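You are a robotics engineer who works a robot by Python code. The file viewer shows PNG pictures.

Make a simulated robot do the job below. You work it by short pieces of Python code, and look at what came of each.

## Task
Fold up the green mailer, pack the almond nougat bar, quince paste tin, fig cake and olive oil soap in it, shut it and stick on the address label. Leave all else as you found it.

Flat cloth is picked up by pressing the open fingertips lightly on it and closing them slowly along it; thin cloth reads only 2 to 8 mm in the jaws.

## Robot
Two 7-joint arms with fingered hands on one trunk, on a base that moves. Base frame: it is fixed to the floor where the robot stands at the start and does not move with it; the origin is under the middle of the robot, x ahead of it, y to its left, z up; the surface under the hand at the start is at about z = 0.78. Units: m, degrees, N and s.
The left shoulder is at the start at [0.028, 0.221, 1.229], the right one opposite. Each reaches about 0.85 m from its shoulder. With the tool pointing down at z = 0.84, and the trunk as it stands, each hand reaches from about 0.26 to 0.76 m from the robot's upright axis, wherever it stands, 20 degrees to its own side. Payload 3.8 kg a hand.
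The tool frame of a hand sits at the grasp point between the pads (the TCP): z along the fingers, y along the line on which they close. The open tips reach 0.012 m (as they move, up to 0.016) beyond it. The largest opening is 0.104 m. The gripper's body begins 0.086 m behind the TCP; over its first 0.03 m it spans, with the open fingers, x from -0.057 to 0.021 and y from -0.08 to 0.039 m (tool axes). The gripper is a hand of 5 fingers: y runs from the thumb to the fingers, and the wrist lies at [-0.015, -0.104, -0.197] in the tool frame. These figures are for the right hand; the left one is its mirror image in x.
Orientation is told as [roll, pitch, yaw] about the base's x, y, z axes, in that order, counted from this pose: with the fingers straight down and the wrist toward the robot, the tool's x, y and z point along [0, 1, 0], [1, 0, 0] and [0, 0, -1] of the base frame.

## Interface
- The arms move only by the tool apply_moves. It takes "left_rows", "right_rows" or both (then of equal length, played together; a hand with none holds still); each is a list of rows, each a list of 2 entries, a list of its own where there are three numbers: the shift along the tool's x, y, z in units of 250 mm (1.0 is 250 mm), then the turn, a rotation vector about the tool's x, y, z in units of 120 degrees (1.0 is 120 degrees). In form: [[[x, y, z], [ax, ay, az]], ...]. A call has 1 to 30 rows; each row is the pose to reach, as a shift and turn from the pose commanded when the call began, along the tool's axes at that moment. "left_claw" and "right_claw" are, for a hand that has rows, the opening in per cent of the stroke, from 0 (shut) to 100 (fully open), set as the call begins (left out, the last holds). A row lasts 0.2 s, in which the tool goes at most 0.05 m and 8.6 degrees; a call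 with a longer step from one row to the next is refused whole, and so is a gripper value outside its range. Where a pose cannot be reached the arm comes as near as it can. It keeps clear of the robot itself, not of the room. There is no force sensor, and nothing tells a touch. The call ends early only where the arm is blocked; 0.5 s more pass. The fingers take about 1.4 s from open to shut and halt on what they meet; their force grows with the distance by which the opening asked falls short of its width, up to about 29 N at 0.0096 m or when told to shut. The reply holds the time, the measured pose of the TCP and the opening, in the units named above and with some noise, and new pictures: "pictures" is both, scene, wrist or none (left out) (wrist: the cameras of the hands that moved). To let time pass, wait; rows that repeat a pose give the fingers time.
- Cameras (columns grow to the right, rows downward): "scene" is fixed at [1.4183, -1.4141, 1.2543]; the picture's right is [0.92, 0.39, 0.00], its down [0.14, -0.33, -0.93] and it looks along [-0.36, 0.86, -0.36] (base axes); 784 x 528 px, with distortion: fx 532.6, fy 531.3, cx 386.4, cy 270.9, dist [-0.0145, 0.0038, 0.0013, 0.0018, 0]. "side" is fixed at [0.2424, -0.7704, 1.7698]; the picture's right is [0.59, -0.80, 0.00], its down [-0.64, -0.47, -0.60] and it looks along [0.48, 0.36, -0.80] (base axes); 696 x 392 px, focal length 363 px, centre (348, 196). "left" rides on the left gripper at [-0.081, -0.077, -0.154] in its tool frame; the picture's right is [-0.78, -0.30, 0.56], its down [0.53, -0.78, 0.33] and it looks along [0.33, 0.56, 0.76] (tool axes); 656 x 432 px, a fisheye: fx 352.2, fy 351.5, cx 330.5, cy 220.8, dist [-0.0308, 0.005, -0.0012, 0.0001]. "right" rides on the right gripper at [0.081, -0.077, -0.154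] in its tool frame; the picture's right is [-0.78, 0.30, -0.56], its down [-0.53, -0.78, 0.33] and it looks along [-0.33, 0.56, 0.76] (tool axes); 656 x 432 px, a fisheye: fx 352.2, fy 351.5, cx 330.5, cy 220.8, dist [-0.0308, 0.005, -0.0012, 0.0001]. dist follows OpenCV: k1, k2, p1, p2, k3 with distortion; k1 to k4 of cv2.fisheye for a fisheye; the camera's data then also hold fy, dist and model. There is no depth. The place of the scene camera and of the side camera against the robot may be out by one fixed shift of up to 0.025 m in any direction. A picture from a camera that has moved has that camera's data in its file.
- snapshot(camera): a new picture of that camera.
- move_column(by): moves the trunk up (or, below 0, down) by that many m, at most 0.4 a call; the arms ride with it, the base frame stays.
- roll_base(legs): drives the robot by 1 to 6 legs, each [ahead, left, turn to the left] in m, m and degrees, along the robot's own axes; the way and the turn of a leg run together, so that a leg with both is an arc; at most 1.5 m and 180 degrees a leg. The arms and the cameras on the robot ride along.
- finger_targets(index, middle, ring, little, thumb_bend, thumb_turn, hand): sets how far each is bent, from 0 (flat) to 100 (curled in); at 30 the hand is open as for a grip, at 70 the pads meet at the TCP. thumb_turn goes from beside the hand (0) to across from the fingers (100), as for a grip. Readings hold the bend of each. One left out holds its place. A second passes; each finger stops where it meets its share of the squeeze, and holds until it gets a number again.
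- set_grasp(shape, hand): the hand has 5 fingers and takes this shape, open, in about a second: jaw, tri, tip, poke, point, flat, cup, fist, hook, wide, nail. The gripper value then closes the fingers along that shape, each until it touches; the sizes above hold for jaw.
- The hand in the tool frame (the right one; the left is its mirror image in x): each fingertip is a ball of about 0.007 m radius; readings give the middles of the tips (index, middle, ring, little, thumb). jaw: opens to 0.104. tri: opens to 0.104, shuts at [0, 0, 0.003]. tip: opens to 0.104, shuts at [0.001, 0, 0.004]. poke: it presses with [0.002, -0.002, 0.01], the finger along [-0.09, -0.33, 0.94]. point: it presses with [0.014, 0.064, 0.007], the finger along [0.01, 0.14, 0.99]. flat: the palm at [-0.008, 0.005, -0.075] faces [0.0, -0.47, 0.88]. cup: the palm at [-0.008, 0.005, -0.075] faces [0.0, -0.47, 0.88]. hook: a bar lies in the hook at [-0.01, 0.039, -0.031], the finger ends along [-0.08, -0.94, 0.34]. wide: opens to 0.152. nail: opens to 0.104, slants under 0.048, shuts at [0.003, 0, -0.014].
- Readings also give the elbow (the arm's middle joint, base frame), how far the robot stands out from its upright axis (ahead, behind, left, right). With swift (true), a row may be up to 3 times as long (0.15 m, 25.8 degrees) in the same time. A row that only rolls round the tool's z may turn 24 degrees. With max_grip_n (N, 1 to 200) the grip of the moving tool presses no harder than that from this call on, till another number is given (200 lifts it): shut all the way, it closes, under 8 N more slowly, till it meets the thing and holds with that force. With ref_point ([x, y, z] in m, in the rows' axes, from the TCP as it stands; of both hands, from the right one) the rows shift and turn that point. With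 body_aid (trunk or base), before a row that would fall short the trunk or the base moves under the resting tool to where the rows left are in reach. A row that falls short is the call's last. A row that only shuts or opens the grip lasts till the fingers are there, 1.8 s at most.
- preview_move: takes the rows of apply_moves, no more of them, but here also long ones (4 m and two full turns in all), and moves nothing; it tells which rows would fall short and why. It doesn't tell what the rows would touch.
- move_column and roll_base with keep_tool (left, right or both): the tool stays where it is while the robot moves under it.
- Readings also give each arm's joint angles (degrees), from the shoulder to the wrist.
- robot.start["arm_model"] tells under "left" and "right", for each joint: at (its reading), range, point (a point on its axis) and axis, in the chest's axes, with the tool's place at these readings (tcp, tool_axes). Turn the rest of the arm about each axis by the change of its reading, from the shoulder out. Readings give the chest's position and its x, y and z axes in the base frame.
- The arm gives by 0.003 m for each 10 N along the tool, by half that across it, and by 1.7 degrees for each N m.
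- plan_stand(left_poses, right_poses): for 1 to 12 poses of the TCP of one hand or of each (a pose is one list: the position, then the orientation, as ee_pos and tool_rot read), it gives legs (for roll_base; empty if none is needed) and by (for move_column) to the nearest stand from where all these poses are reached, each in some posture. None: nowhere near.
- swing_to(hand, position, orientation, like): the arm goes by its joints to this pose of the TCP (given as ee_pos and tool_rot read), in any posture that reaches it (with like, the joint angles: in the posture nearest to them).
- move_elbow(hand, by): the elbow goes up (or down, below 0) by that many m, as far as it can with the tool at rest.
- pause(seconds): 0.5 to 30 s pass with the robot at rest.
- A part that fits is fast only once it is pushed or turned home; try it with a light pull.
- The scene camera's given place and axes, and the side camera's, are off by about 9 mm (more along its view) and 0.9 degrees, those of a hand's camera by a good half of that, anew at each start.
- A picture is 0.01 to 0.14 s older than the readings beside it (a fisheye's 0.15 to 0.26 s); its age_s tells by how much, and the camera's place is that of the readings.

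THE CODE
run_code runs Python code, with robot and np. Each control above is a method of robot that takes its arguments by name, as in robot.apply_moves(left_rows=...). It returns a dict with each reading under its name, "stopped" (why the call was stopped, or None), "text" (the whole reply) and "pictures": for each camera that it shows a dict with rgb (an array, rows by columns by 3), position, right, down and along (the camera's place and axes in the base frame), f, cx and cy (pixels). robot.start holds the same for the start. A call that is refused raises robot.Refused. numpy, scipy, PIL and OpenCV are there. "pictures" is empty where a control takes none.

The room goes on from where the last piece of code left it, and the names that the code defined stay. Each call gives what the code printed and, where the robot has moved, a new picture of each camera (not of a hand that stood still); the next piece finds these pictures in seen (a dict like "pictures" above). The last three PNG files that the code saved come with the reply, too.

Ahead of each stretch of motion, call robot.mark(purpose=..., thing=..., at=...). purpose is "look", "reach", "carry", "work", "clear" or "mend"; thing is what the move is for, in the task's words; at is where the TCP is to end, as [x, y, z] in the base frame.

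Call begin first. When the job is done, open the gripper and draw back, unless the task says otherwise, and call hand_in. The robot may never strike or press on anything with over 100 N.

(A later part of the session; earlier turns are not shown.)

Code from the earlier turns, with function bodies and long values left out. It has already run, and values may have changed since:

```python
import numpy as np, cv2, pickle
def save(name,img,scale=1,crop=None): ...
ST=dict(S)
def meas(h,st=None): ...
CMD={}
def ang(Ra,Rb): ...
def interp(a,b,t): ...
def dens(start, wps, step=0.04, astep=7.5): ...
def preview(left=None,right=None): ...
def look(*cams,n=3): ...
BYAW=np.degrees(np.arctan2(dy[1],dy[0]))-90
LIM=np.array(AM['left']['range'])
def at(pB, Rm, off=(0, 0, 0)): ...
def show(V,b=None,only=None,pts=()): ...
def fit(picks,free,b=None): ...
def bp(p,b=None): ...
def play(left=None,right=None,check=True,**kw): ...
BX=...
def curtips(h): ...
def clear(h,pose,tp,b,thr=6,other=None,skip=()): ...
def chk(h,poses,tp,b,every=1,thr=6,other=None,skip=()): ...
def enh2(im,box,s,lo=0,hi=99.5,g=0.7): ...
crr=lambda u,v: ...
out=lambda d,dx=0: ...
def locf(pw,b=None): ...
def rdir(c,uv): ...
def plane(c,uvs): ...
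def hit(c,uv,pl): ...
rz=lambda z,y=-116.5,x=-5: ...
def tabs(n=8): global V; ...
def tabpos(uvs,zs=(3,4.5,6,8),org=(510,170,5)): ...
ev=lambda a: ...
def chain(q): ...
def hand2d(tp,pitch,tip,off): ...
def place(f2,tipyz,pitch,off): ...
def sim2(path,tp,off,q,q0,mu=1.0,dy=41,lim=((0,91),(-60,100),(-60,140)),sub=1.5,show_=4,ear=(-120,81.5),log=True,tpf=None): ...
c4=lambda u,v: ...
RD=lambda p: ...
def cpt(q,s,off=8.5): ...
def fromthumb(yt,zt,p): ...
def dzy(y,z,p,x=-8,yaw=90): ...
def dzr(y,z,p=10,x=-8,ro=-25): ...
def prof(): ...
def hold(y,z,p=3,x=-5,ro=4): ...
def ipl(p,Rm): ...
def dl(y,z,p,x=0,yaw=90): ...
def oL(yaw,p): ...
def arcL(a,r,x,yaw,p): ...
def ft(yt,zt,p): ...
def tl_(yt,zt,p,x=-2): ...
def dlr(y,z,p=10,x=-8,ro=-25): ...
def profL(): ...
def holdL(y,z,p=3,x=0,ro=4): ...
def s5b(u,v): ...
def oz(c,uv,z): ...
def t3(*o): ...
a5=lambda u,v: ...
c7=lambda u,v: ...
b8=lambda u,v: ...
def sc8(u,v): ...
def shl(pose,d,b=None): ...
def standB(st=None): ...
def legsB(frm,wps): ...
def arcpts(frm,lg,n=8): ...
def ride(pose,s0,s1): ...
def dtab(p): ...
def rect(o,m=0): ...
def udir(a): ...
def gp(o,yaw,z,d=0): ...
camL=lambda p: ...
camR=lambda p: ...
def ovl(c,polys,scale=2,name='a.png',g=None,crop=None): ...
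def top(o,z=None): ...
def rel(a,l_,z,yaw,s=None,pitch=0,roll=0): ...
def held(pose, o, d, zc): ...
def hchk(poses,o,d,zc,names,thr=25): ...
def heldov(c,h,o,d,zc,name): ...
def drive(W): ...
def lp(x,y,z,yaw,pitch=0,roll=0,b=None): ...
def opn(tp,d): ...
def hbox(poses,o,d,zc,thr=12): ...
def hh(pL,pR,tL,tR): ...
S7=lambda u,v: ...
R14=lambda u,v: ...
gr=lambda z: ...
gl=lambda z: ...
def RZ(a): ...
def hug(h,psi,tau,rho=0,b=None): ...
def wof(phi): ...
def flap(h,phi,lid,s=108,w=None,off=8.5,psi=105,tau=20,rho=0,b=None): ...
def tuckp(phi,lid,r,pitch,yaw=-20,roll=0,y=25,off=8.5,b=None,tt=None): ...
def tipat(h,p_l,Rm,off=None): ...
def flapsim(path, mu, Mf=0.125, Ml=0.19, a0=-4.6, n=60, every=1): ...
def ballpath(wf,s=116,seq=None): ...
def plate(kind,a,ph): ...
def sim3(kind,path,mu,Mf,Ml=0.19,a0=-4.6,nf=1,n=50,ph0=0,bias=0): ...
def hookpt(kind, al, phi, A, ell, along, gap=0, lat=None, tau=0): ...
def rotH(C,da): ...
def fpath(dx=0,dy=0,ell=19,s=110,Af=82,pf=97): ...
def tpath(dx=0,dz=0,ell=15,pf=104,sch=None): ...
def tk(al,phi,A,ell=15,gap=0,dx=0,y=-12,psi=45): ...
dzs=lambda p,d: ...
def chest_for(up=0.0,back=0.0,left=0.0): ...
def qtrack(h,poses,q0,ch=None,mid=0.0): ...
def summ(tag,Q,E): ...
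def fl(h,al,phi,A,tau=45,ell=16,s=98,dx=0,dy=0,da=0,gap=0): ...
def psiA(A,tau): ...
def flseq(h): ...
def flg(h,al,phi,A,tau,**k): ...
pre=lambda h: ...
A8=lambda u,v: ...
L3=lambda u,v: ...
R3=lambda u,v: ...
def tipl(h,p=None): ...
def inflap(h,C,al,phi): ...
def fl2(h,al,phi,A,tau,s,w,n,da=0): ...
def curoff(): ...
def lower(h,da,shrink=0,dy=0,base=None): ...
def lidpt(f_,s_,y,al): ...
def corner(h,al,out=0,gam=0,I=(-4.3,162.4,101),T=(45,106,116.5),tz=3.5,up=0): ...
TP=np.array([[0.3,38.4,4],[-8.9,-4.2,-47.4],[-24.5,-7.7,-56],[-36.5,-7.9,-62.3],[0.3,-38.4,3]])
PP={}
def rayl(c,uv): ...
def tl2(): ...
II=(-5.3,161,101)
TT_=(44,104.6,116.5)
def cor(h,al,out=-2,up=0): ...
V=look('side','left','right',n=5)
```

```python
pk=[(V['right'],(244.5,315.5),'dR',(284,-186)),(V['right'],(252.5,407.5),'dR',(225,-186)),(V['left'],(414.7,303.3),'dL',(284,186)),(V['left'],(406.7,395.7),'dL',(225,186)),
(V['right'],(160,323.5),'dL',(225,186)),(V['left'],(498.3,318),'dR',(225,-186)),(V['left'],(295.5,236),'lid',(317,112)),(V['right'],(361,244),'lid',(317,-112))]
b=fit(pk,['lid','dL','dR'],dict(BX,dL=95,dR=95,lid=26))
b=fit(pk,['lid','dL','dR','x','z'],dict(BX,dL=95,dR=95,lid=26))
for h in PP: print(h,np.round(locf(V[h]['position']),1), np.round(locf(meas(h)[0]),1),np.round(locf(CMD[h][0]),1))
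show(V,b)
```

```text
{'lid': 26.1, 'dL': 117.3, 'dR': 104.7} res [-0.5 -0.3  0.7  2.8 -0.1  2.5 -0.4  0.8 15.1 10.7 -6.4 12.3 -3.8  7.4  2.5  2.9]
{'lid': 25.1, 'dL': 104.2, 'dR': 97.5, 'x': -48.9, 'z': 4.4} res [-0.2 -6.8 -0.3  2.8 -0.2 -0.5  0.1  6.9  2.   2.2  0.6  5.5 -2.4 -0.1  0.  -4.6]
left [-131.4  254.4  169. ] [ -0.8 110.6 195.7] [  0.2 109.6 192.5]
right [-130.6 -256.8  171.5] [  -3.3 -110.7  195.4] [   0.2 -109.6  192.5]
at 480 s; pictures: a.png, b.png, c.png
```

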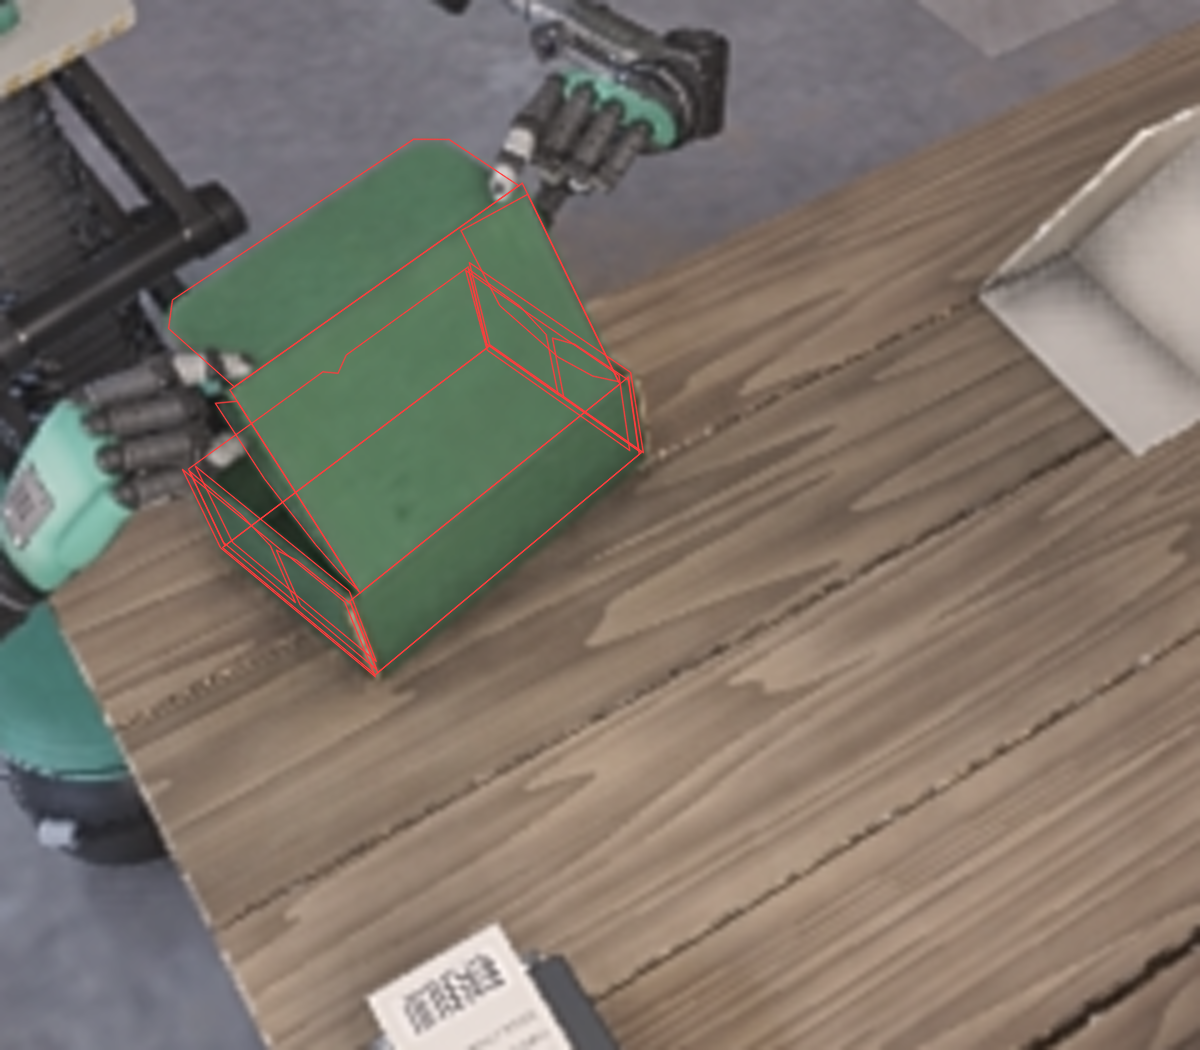

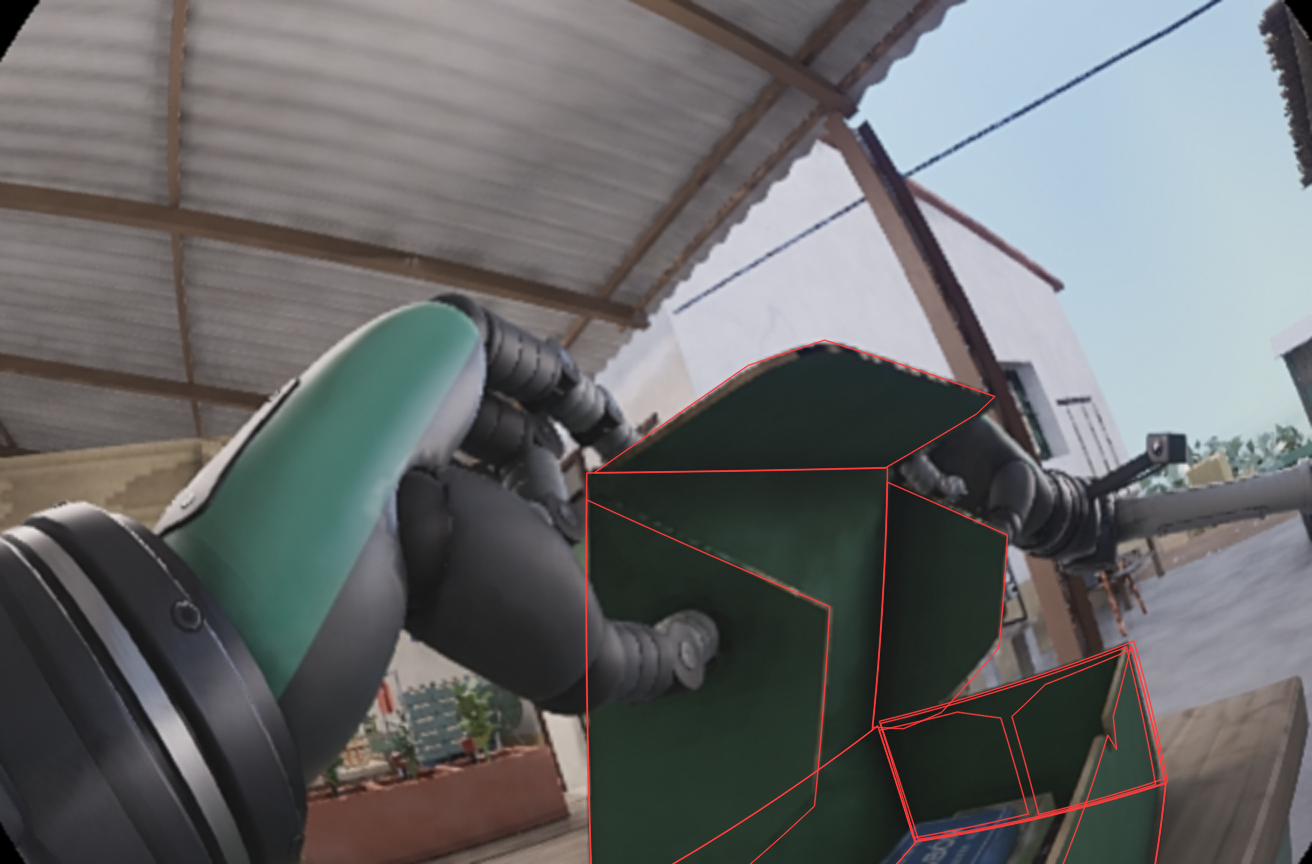

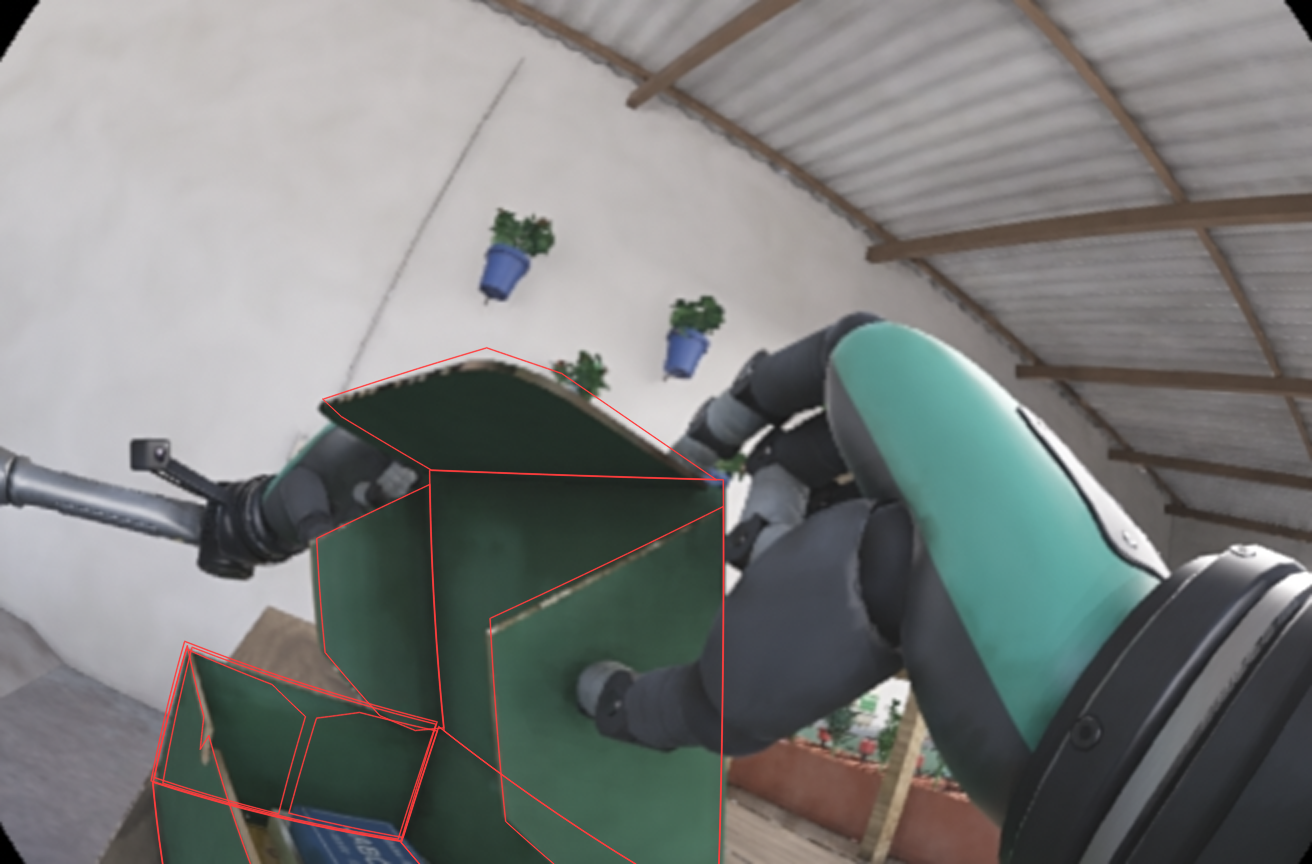

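```python
for h in PP:
    PP[h]=[cor(h,a,-1.5,up=u) for a,u in ((32,0.5),(36,1),(40,1),(44,1))]
    chk(h,PP[h][-1:],curtips(h),dict(BX,lid=44,dL=95,dR=95),thr=5)
print(preview(left=PP['left'],right=PP['right'])[:200])
robot.mark(purpose='work',thing='mailer lid',at=[float(v) for v in PP['right'][-1][0]])
r=play(left=PP['left'],right=PP['right'],pad='end')
tl2(); print(lidpt(II[0],II[1],99,44))
for h in PP: print(h,curtips(h)[[0,4]])
V=look('side','left','right'); show(V,dict(BX,dL=95,dR=95,lid=43))
```

```text
left 0 {'indexT/lid': -3, 'indexT/tuck': -3, 'thumbT/dL': -3, 'index2/lid': 1, 'index2/tuck': 1, 'thumb2/dL': 3}
right 0 {'indexT/lid': -2, 'indexT/tuck': -2, 'thumbT/dR': -2, 'index2/lid': 2, 'index2/tuck': 2, 'thumb2/dR': 4}
every row is in reach
left fingertips at the last pose, as now bent (base frame): [[0.791, -0.042, 0.983], [0.853, -0.041, 0.956], [0.865, -0.056, 0.955], [0.873, -0.065, 0.956], [0.805, -0.045, 0.924
left t=481.6 pos [ 0.8022 -0.0433  0.9474] err mm [ 0.8  0.8 -0.5] ang 0.5 w 0.0616 q [31.8, 23.8, -7.8, 80.0, 140.4, -71.0, -96.6]
right t=481.6 pos [ 0.5798 -0.028   0.9494] err mm [-0.9  3.5  1.5] ang 0.2 w 0.062 q [35.7, 15.1, -2.1, 75.1, 129.9, -78.6, -91.0]
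left [[-29.3, 99.3, 205.2], [-26.1, 115.2, 134.0]]
right [[-32.0, -99.1, 205.4], [-28.0, -116.1, 131.1]]
[-27.6275  99.     204.9954]
left [[  0.1  40.4   4.2]
 [  0.3 -32.6   2.6]]
right [[  0.7  38.8   4.8]
 [ -0.3 -37.5   3.4]]
at 482 s; pictures: scene, right, left, side, a.png, b.png, c.png
```

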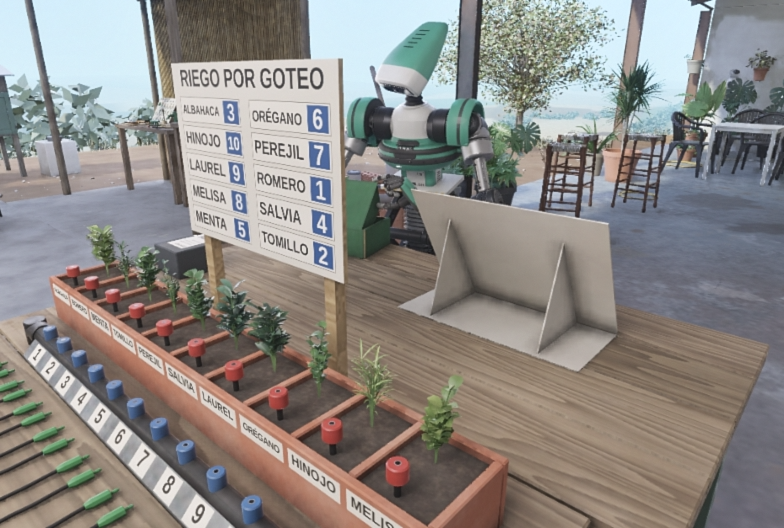

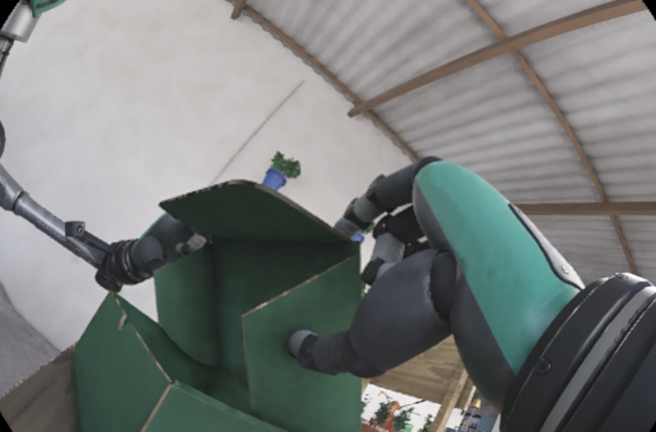

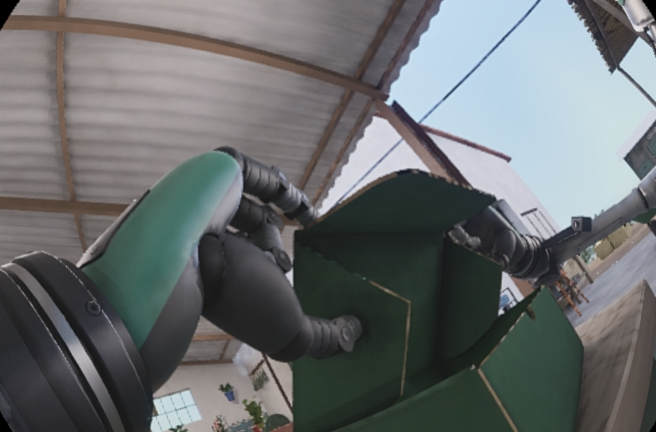

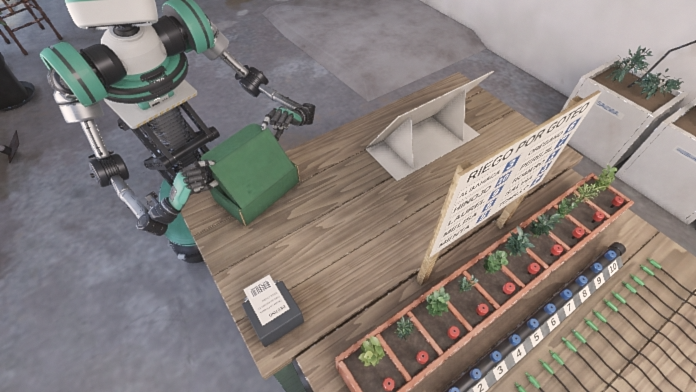

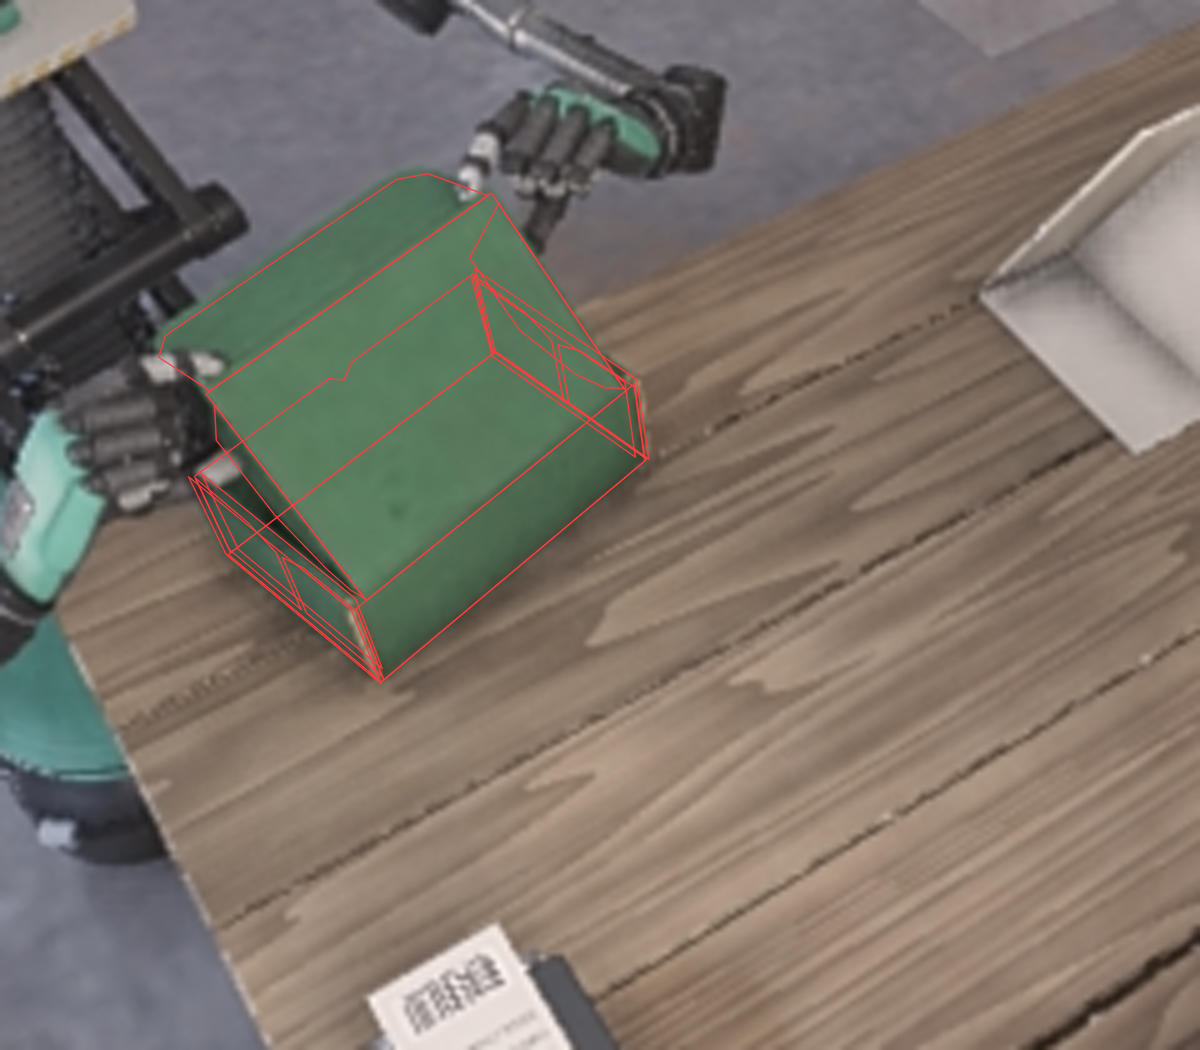

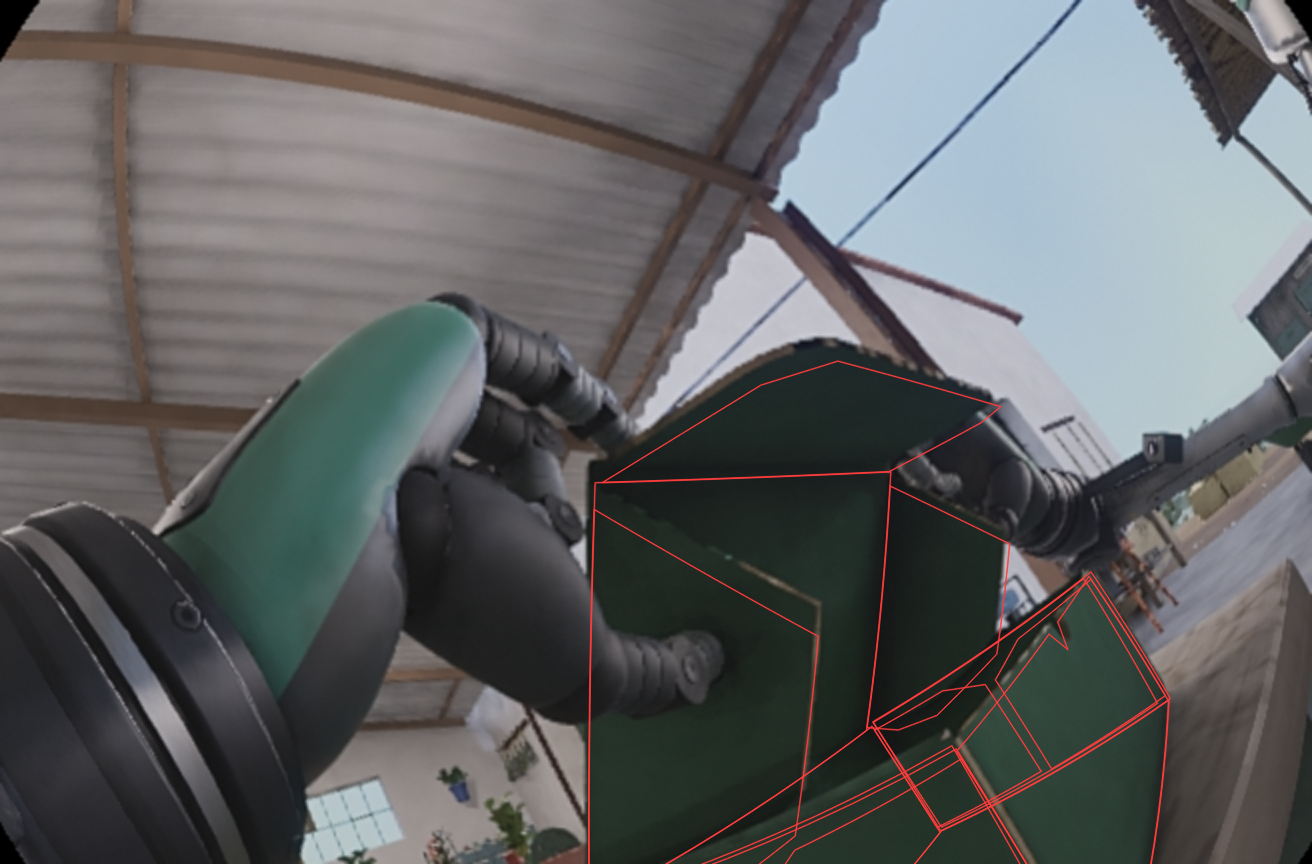

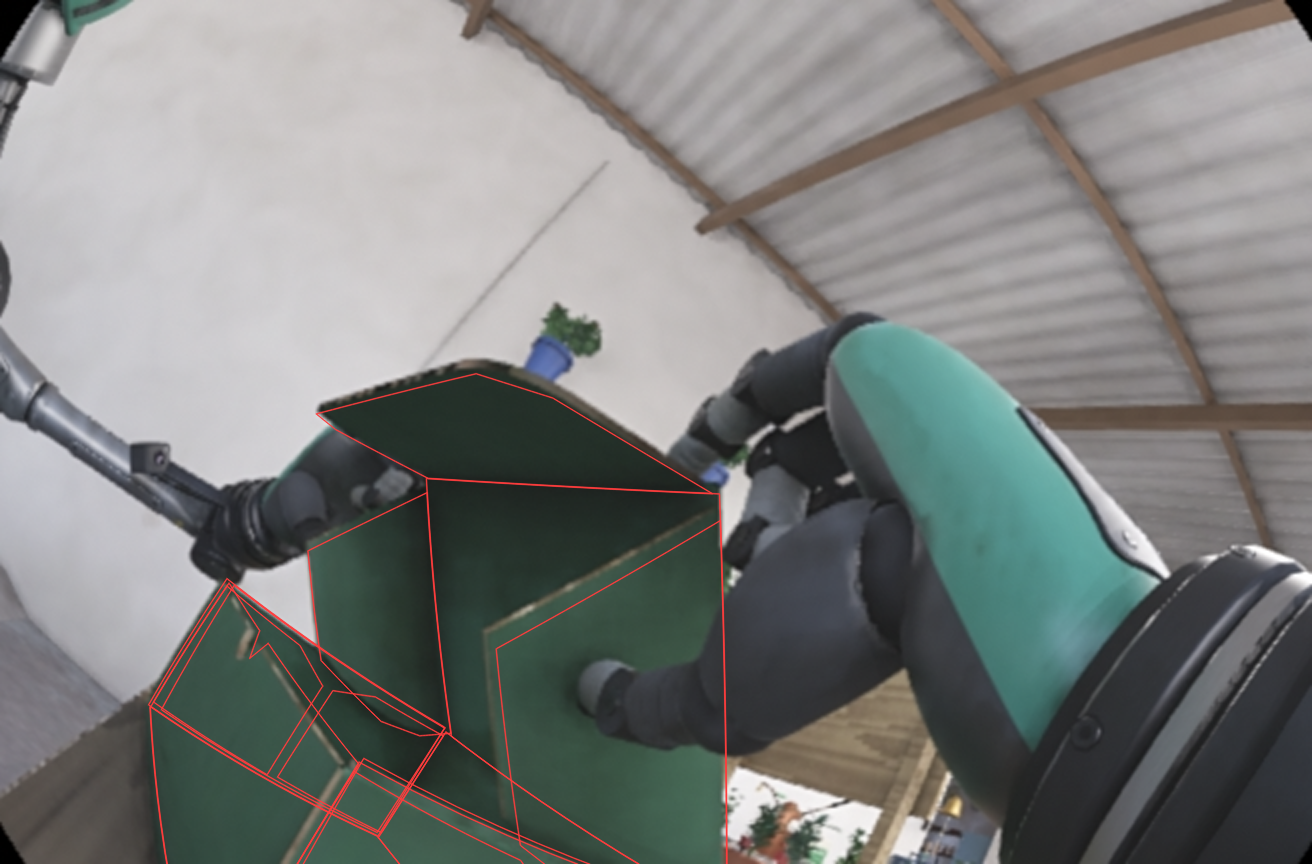

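```python
BX.update(lid=42.5,dL=95,dR=95,tuck=59)
print(LIM)
def side(h,tilt,lean,az=0,b=None):
    b=b or BX; sg=1 if h=='left' else -1
    t,l=np.radians([tilt,lean])
    z=np.array([0,-sg*np.sin(t),-np.cos(t)]); y=np.array([0,-sg*np.cos(t),np.sin(t)])
    Ry_=np.array([[np.cos(l),0,-np.sin(l)],[0,1,0],[np.sin(l),0,np.cos(l)]])
    z=Ry_@z; y=Ry_@y; x=np.cross(y,z)
    return RZ(BYAW+b['yaw']+sg*az)@np.c_[x,y,z]
for h in PP:
    best=min((ang(side(h,t,l,a),CMD[h][1]),t,l,a) for t in range(40,100,5) for l in range(-40,60,5) for a in range(-20,50,5)); print(h,best)
    print(np.round(RZ(-BYAW-BX['yaw'])@CMD[h][1],2))
```

```text
[[ -66.  170.]
 [ -23.  147.]
 [-147.  147.]
 [   2.  144.]
 [-164.  164.]
 [-115.  115.]
 [-172.  172.]]
left (np.float64(0.9679856289484097), 80, 5, 15)
[[ 0.96 -0.05  0.27]
 [ 0.25 -0.2  -0.95]
 [ 0.1   0.98 -0.18]]
right (np.float64(0.9679856289484103), 80, 5, 15)
[[-0.96 -0.05  0.27]
 [ 0.25  0.2   0.95]
 [-0.1   0.98 -0.18]]
at 482 s; pictures: none, as the robot has not moved
```

```python
TC=TP.copy(); TC[0]=(0.3,7,4); TC[4]=(0.2,-8,3)
def touch(h,P,nrm,Rm,tp=TC,rad=7):
    # TCP pose such that the leading fingertip touches local point P on a face of outward normal nrm
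    Rl=RZ(-BYAW-BX['yaw'])@Rm; m=np.array([1 if h=='right' else -1,1,1.])
    offs=[tp[0]*m,tp[4]*m]; k=int(np.argmin([nrm@(Rl@o) for o in offs]))
    return at(bp(np.array(P)+rad*np.array(nrm)),Rm,offs[k]/1000)
def lidtop(h,al,s,y,Rm,gap=0):
    a=np.radians(al); n=np.array([np.cos(a),0,np.sin(a)])
    return touch(h,lidpt(-1.5-gap,s,y,al),n,Rm)
def tuckf(h,al,phi,r,y,Rm,gap=0):
    C=lidpt(0,155,y,al); a=np.radians(al+phi); d=np.array([-np.sin(a),0,np.cos(a)]); n=np.array([np.cos(a),0,np.sin(a)])
    return touch(h,C+r*d+(1.5+gap)*n,n,Rm)
qR=ST['right_joint angles']; qL=ST['left_joint angles']
for tl_,ln,az in [(30,0,15),(30,10,25),(30,0,35),(35,10,15),(25,10,30),(40,10,25)]:
    Rm=side('right',tl_,ln,az)
    w=[shl(CMD['right'],(8,-22,22)),lidtop('right',42,135,-30,Rm,25),lidtop('right',42,135,-30,Rm),lidtop('right',62,135,-30,Rm),lidtop('right',90,135,-30,Rm)]
    P_=dens(CMD['right'],w,0.03,8); Q,E=qtrack('right',P_,qR); summ(('R',tl_,ln,az,len(P_)),Q,E); print('   ',Q[-1].round())
    for p,al in zip(w[2:],(42,62,90)): print('   ',al,clear('right',p,TC,dict(BX,lid=al+1,dL=90,dR=90,tuck=60 if al<50 else 100),6))
for tl_,ln,az in [(30,45,0),(30,50,10),(35,40,10),(25,45,-10),(40,45,10),(30,40,25)]:
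    Rm=side('left',tl_,ln,az)
    w=[shl(CMD['left'],(-5,25,20)),tuckf('left',42,59,60,25,Rm,25),tuckf('left',42,59,60,25,Rm),tuckf('left',48,100,55,25,Rm),tuckf('left',62,108,48,25,Rm),tuckf('left',72,103,40,25,Rm)]
    P_=dens(CMD['left'],w,0.03,8); Q,E=qtrack('left',P_,qL); summ(('L',tl_,ln,az,len(P_)),Q,E); print('   ',Q[-1].round())
    for p,(al,ph) in zip(w[2:],((42,59),(48,100),(62,108),(72,103))): print('   ',al,clear('left',p,TC,dict(BX,lid=al+1,dL=90,dR=90,tuck=ph),6),round(hh(p,lidtop('right',al,135,-30,side('right',30,10,25)),TC,TC)))
```

```text
('R', 30, 0, 15, 15) err 0.000 q4max 96 q5 93..130 q6 -79..-59 q7 -90..-42 maxstep 7
    [ 47.  32. -34.  97.  93. -59. -48.]
    42 {'thumbT/lid': 0, 'thumb2/lid': 0, 'thumb2/tuck': 3}
    62 {'thumbT/lid': 0, 'thumb2/lid': 1}
    90 {'thumbT/lid': 1, 'thumb2/lid': 3}
('R', 30, 10, 25, 15) err 0.000 q4max 109 q5 76..130 q6 -79..-46 q7 -90..-32 maxstep 10
    [ 42.  38. -36. 109.  76. -46. -37.]
    42 {'thumb2/lid': -4, 'thumb2/tuck': -3, 'thumbT/lid': 0}
    62 {'thumbT/lid': 0, 'thumb2/lid': 1, 'thumb2/tuck': 2}
    90 {'thumbT/lid': 1, 'thumb2/lid': 3}
('R', 30, 0, 35, 15) err 0.000 q4max 111 q5 68..130 q6 -79..-42 q7 -90..-12 maxstep 13
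    [ 43.  40. -39. 111.  68. -42. -16.]
    42 {'thumb2/lid': -5, 'thumb2/tuck': -4, 'thumbT/lid': 0}
    62 {'thumbT/lid': 0, 'thumb2/lid': 0, 'thumb2/tuck': 1}
    90 {'thumbT/lid': 1, 'thumb2/lid': 3}
('R', 35, 10, 15, 14) err 0.000 q4max 101 q5 92..130 q6 -79..-54 q7 -90..-52 maxstep 7
    [ 40.  32. -30. 101.  93. -55. -59.]
    42 {'thumb2/lid': -3, 'thumb2/tuck': -1, 'thumbT/lid': 0, 'thumb1/lid': 5, 'thumb1/tuck': 5}
    62 {'thumbT/lid': 0, 'thumb2/lid': 1, 'thumb2/tuck': 5}
    90 {'thumbT/lid': 1, 'thumb2/lid': 2}
('R', 25, 10, 30, 16) err 0.000 q4max 112 q5 63..130 q6 -79..-47 q7 -90..-19 maxstep 10
    [ 46.  39. -41. 112.  64. -48. -21.]
    42 {'thumb2/lid': -4, 'thumb2/tuck': -3, 'thumbT/lid': 0}
    62 {'thumbT/lid': 0, 'thumb2/lid': 1, 'thumb2/tuck': 2}
    90 {'thumbT/lid': 1, 'thumb2/lid': 3, 'indexT/lid': 6}
('R', 40, 10, 25, 14) err 0.000 q4max 107 q5 85..130 q6 -79..-42 q7 -90..-44 maxstep 10
    [ 34.  34. -29. 108.  88. -43. -54.]
    42 {'thumb2/lid': -7, 'thumb2/tuck': -6, 'thumbT/lid': 0, 'thumb1/lid': 1, 'thumb1/tuck': 1}
    62 {'thumb2/lid': -2, 'thumbT/lid': 0, 'thumb2/tuck': 0}
    90 {'thumbT/lid': 1, 'thumb2/lid': 1}
('L', 30, 45, 0, 16) err 0.000 q4max 122 q5 92..141 q6 -71..-42 q7 -94..-70 maxstep 9
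    [ 33.  44. -32. 115.  94. -43. -92.]
    42 {'thumbT/tuck': 1, 'thumb2/tuck': 2, 'indexT/tuck': 6} 63
    48 {'thumbT/tuck': 0, 'thumb2/tuck': 2} 55
    62 {'thumbT/tuck': 0, 'thumb2/tuck': 2, 'indexT/tuck': 6} 43
    72 {'thumbT/F': 0, 'thumbT/tuck': 0, 'thumb2/F': 1, 'thumb2/tuck': 2, 'indexT/tuck': 5, 'indexT/F': 6} 38
('L', 30, 50, 10, 16) err 0.000 q4max 130 q5 71..141 q6 -71..-26 q7 -94..-53 maxstep 15
    [ 33.  50. -40. 123.  74. -27. -73.]
    42 {'thumbT/tuck': 1, 'thumb2/tuck': 2, 'indexT/tuck': 5} 63
    48 {'thumbT/tuck': 0, 'thumb2/tuck': 3, 'indexT/tuck': 5} 58
    62 {'thumbT/tuck': 0, 'thumb2/tuck': 3, 'indexT/tuck': 4} 45
    72 {'thumbT/F': 0, 'thumbT/tuck': 0, 'thumb2/F': 2, 'indexT/tuck': 3, 'thumb2/tuck': 3, 'indexT/F': 4} 40
('L', 35, 40, 10, 15) err 0.000 q4max 125 q5 87..141 q6 -71..-33 q7 -94..-58 maxstep 13
    [ 33.  47. -35. 117.  92. -34. -82.]
    42 {'thumbT/tuck': 1, 'thumb2/tuck': 2} 59
    48 {'thumbT/tuck': 0, 'thumb2/tuck': 3, 'indexT/tuck': 6} 52
    62 {'thumbT/tuck': 0, 'thumb2/tuck': 2, 'indexT/tuck': 4} 40
    72 {'thumbT/F': 0, 'thumbT/tuck': 0, 'thumb2/F': 1, 'thumb2/tuck': 2, 'indexT/tuck': 3} 35
('L', 25, 45, -10, 16) err 0.000 q4max 117 q5 97..141 q6 -71..-51 q7 -96..-77 maxstep 7
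    [ 36.  41. -32. 111.  97. -52. -97.]
    42 {'thumbT/tuck': 1, 'thumb2/tuck': 2, 'indexT/tuck': 5} 62
    48 {'thumbT/tuck': 0, 'thumb2/tuck': 2} 54
    62 {'thumbT/tuck': 0, 'thumb2/tuck': 1} 42
    72 {'thumbT/F': 0, 'thumbT/tuck': 0, 'thumb2/tuck': 1, 'thumb2/F': 2, 'indexT/F': 5} 37
('L', 40, 45, 10, 15) err 0.000 q4max 124 q5 93..141 q6 -71..-37 q7 -98..-72 maxstep 11
    [ 26.  42. -28. 115.  99. -38. -99.]
    42 {'thumbT/tuck': 1, 'thumb2/tuck': 1} 66
    48 {'thumbT/tuck': 0, 'thumb2/tuck': 2} 59
    62 {'thumbT/tuck': 0, 'thumb2/tuck': 2, 'indexT/tuck': 5} 46
    72 {'thumbT/F': 0, 'thumbT/tuck': 0, 'thumb2/F': 1, 'thumb2/tuck': 2, 'indexT/tuck': 5} 42
('L', 30, 40, 25, 16) err 0.000 q4max 134 q5 36..141 q6 -71..-28 q7 -94..-17 maxstep 21
    [ 36.  52. -45. 128.  36. -29. -23.]
    42 {'thumbT/tuck': 1, 'thumb2/tuck': 3, 'indexT/tuck': 5} 52
    48 {'thumbT/tuck': 0, 'indexT/tuck': 1, 'thumb2/tuck': 5} 46
    62 {'indexT/tuck': 0, 'thumbT/tuck': 1, 'thumb2/tuck': 5, 'index2/tuck': 6} 43
    72 {'thumbT/F': -4, 'indexT/F': 0, 'thumb2/F': 0, 'indexT/tuck': 0, 'thumbT/tuck': 1, 'index2/tuck': 5, 'thumb2/tuck': 5} 39
at 482 s; pictures: none, as the robot has not moved
```

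```python
RR=side('right',26,-5,12); RL=side('left',28,45,0)
nl=np.array([np.cos(np.radians(42)),0,np.sin(np.radians(42))])
w1=shl(CMD['right'],np.array([0,-26,0])+12*nl)
A1=dens(CMD['right'],[w1],0.016)
w3=lidtop('right',42,132,-28,RR,14)
mid=interp(w1,w3,0.5); pm=np.array(locf(mid[0])); print(pm.round(), np.round(locf(w1[0])), np.round(locf(w3[0])))
w2=shl(mid,22*nl+np.array([0,-22,0]))
A2=dens(w1,[w2,w3],0.03,8.0)+[lidtop('right',42,132,-28,RR,5)]
print(len(A1),len(A2))
TO=curtips('right')
for i,p in enumerate(A1+A2):
    k=np.clip((i-len(A1)+1)/6,0,1); tp=TO*(1-k)+TC*k
    print(i,clear('right',p,tp,dict(BX,dR=89),6),round(hh(CMD['left'],p,curtips('left'),tp)))
Q,E=qtrack('right',A1+A2,qR); summ('R',Q,E)
print(preview(right=A1+A2)[:100])
```

```text
[ -4. -79. 189.] [ -18. -137.  175.] [ 11. -22. 203.]
2 9
0 {'indexT/lid': 1, 'indexT/tuck': 1, 'index2/lid': 5} 194
1 {} 208
2 {} 197
3 {} 189
4 {'thumbT/lid': -1, 'thumbT/dR': -1, 'thumb2/lid': 5, 'thumb2/dR': 5} 182
5 {} 176
6 {} 159
7 {} 143
8 {} 124
9 {} 104
10 {'thumbT/lid': 4, 'thumb2/lid': 5} 101
R err 0.000 q4max 76 q5 96..130 q6 -81..-72 q7 -91..-43 maxstep 6
every row is in reach
right fingertips at the last pose, as now bent (base frame): [[0.702, -0.077,
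at 482 s; pictures: scene, side
```

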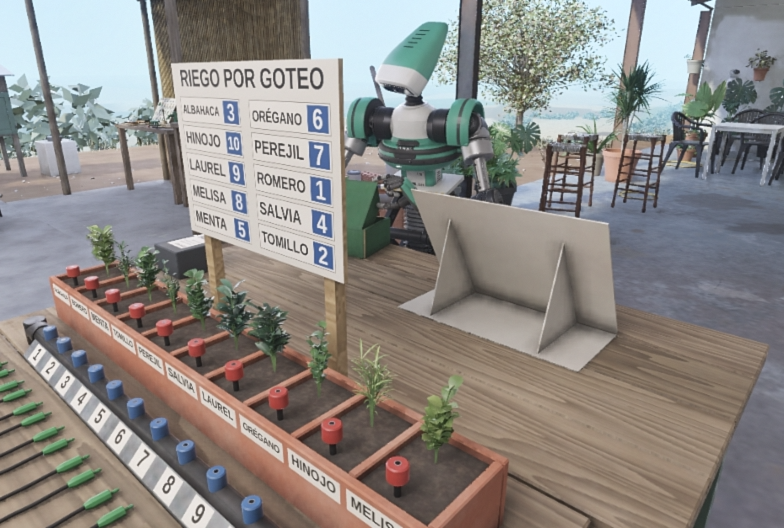

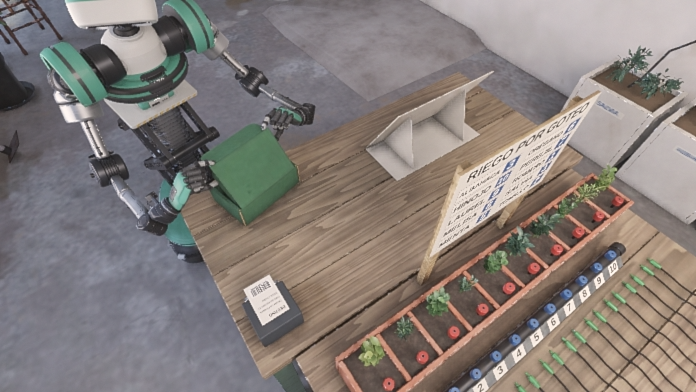

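```python
w2=shl(mid,30*nl+np.array([0,-38,0]))
A2=dens(w1,[w2,w3],0.03,8.0)
for i,p in enumerate(A2):
    k=np.clip((i)/6,0,1); tp=TO*(1-k)+TC*k
    c_=clear('right',p,tp,dict(BX,dR=89),10)
    if c_: print(i,c_)
robot.mark(purpose='reach',thing='mailer lid top',at=[float(v) for v in w3[0]])
r=play(right=A1)
V=look('side','left'); show(V,dict(BX,dR=89))
```

```text
right t=482.4 pos [ 0.5529 -0.0362  0.957 ] err mm [-1.3  2.7  1. ] ang 0.2 w 0.0644 q [38.5, 16.8, -0.6, 71.3, 130.7, -81.3, -90.1]
at 482 s; pictures: scene, right, side, a.png, b.png
```

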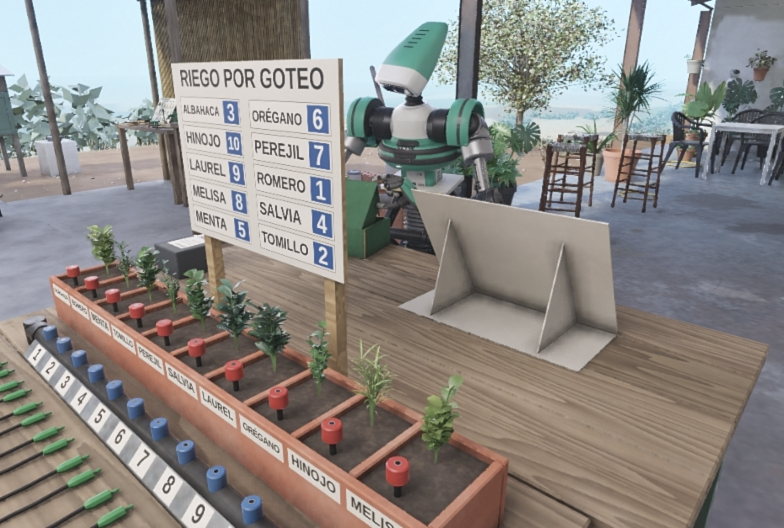

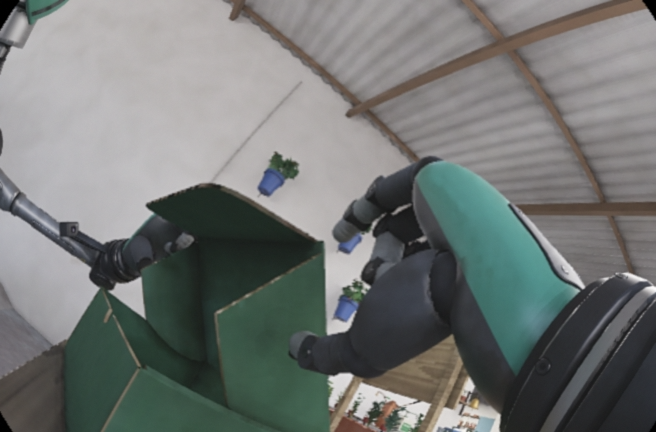

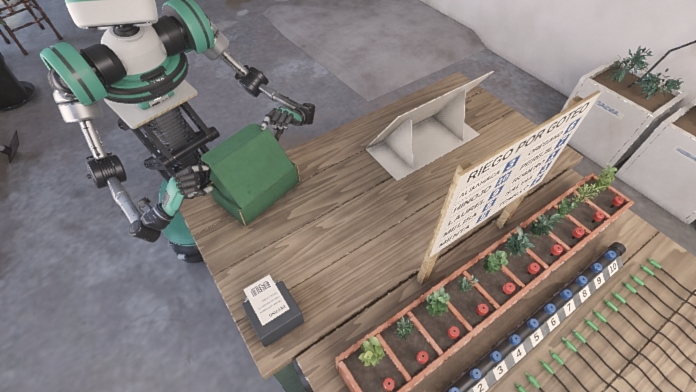

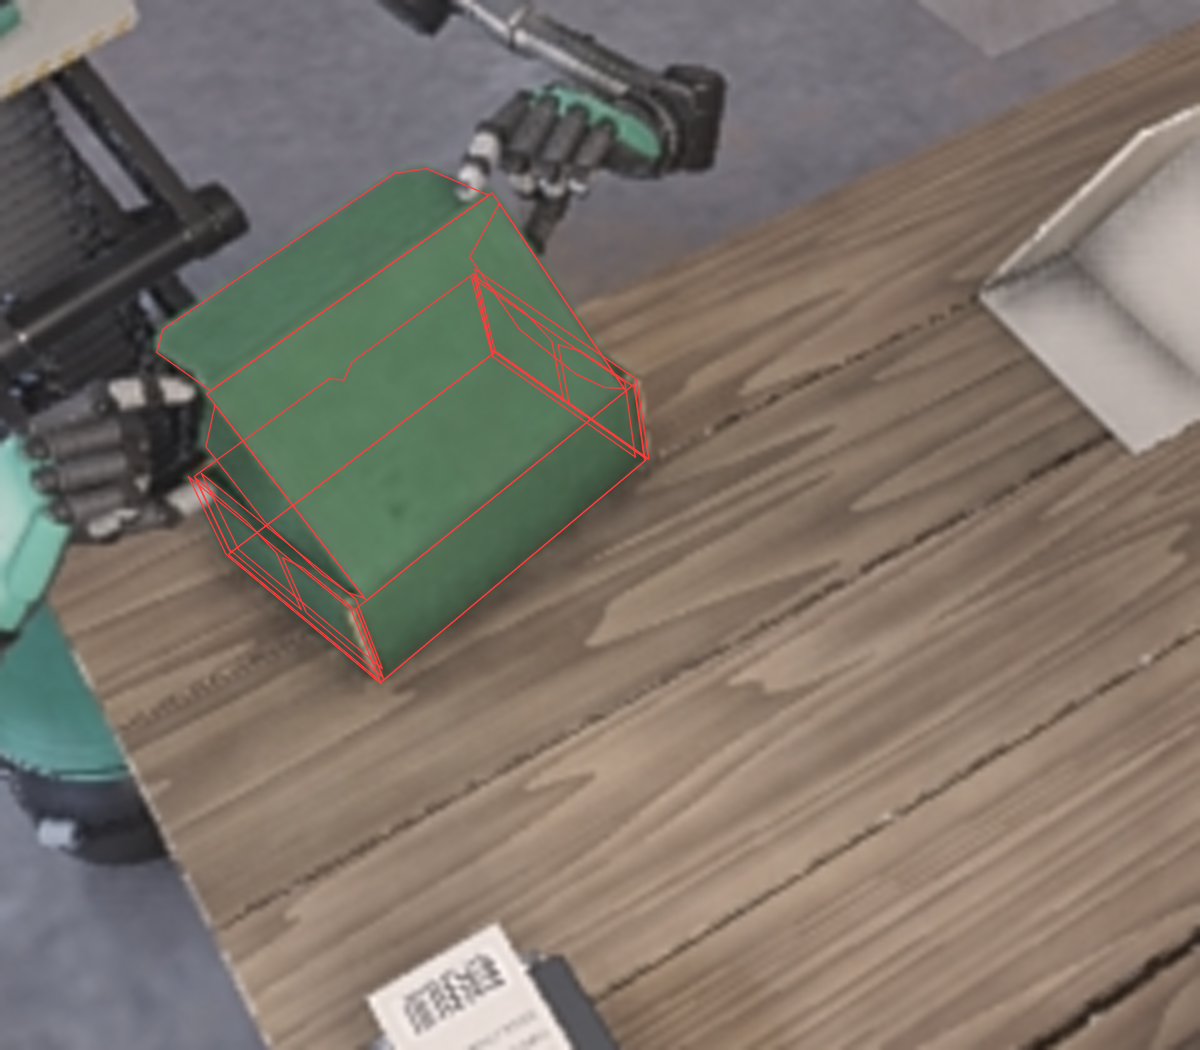

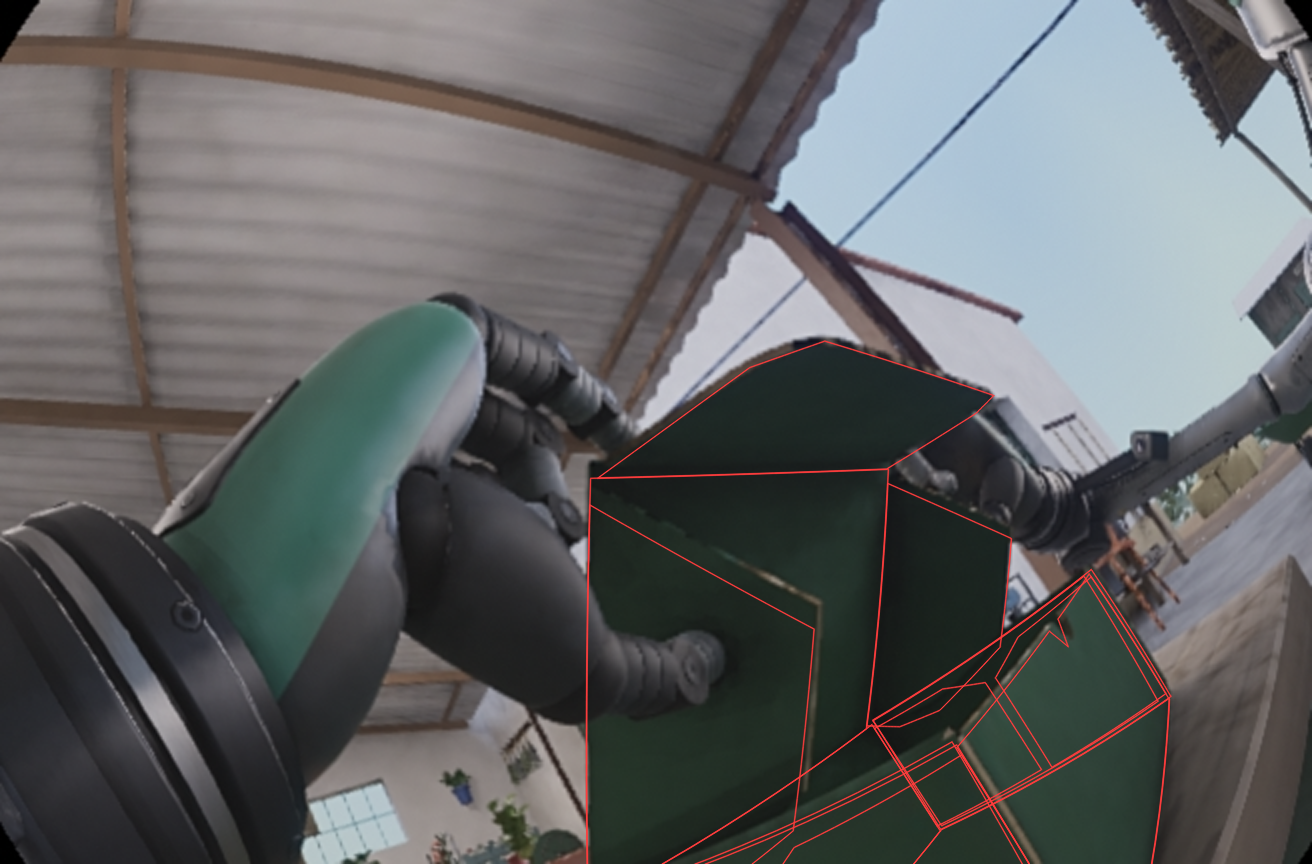

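```python
A2=A2+[lidtop('right',42,132,-28,RR,5),lidtop('right',42.5,132,-28,RR,0)]
robot.mark(purpose='reach',thing='mailer lid top',at=[float(v) for v in A2[-1][0]])
r=play(right=A2,rc=0,max_grip_n=14)
tl2(); print(curtips('right')[[0,4]]); print(lidpt(-8.5,132,-28,42))
V=look('side','left','right'); show(V,dict(BX,dR=89))
```

```text
right t=484.9 pos [ 0.667  -0.0624  0.9764] err mm [-0.2  0.9  2.7] ang 0.4 w 0.0 q [68.9, 24.2, -35.9, 78.5, 96.2, -73.8, -42.1]
left [[-30.4, 99.6, 204.5], [-25.1, 116.0, 131.9]]
right [[-2.4, -17.7, 192.8], [-2.8, -30.1, 188.1]]
[[  1.7   3.    4.5]
 [ -0.9 -10.    3.2]]
[ -1.6085 -28.     189.2827]
at 485 s; pictures: scene, right, side, a.png, b.png, c.png
```

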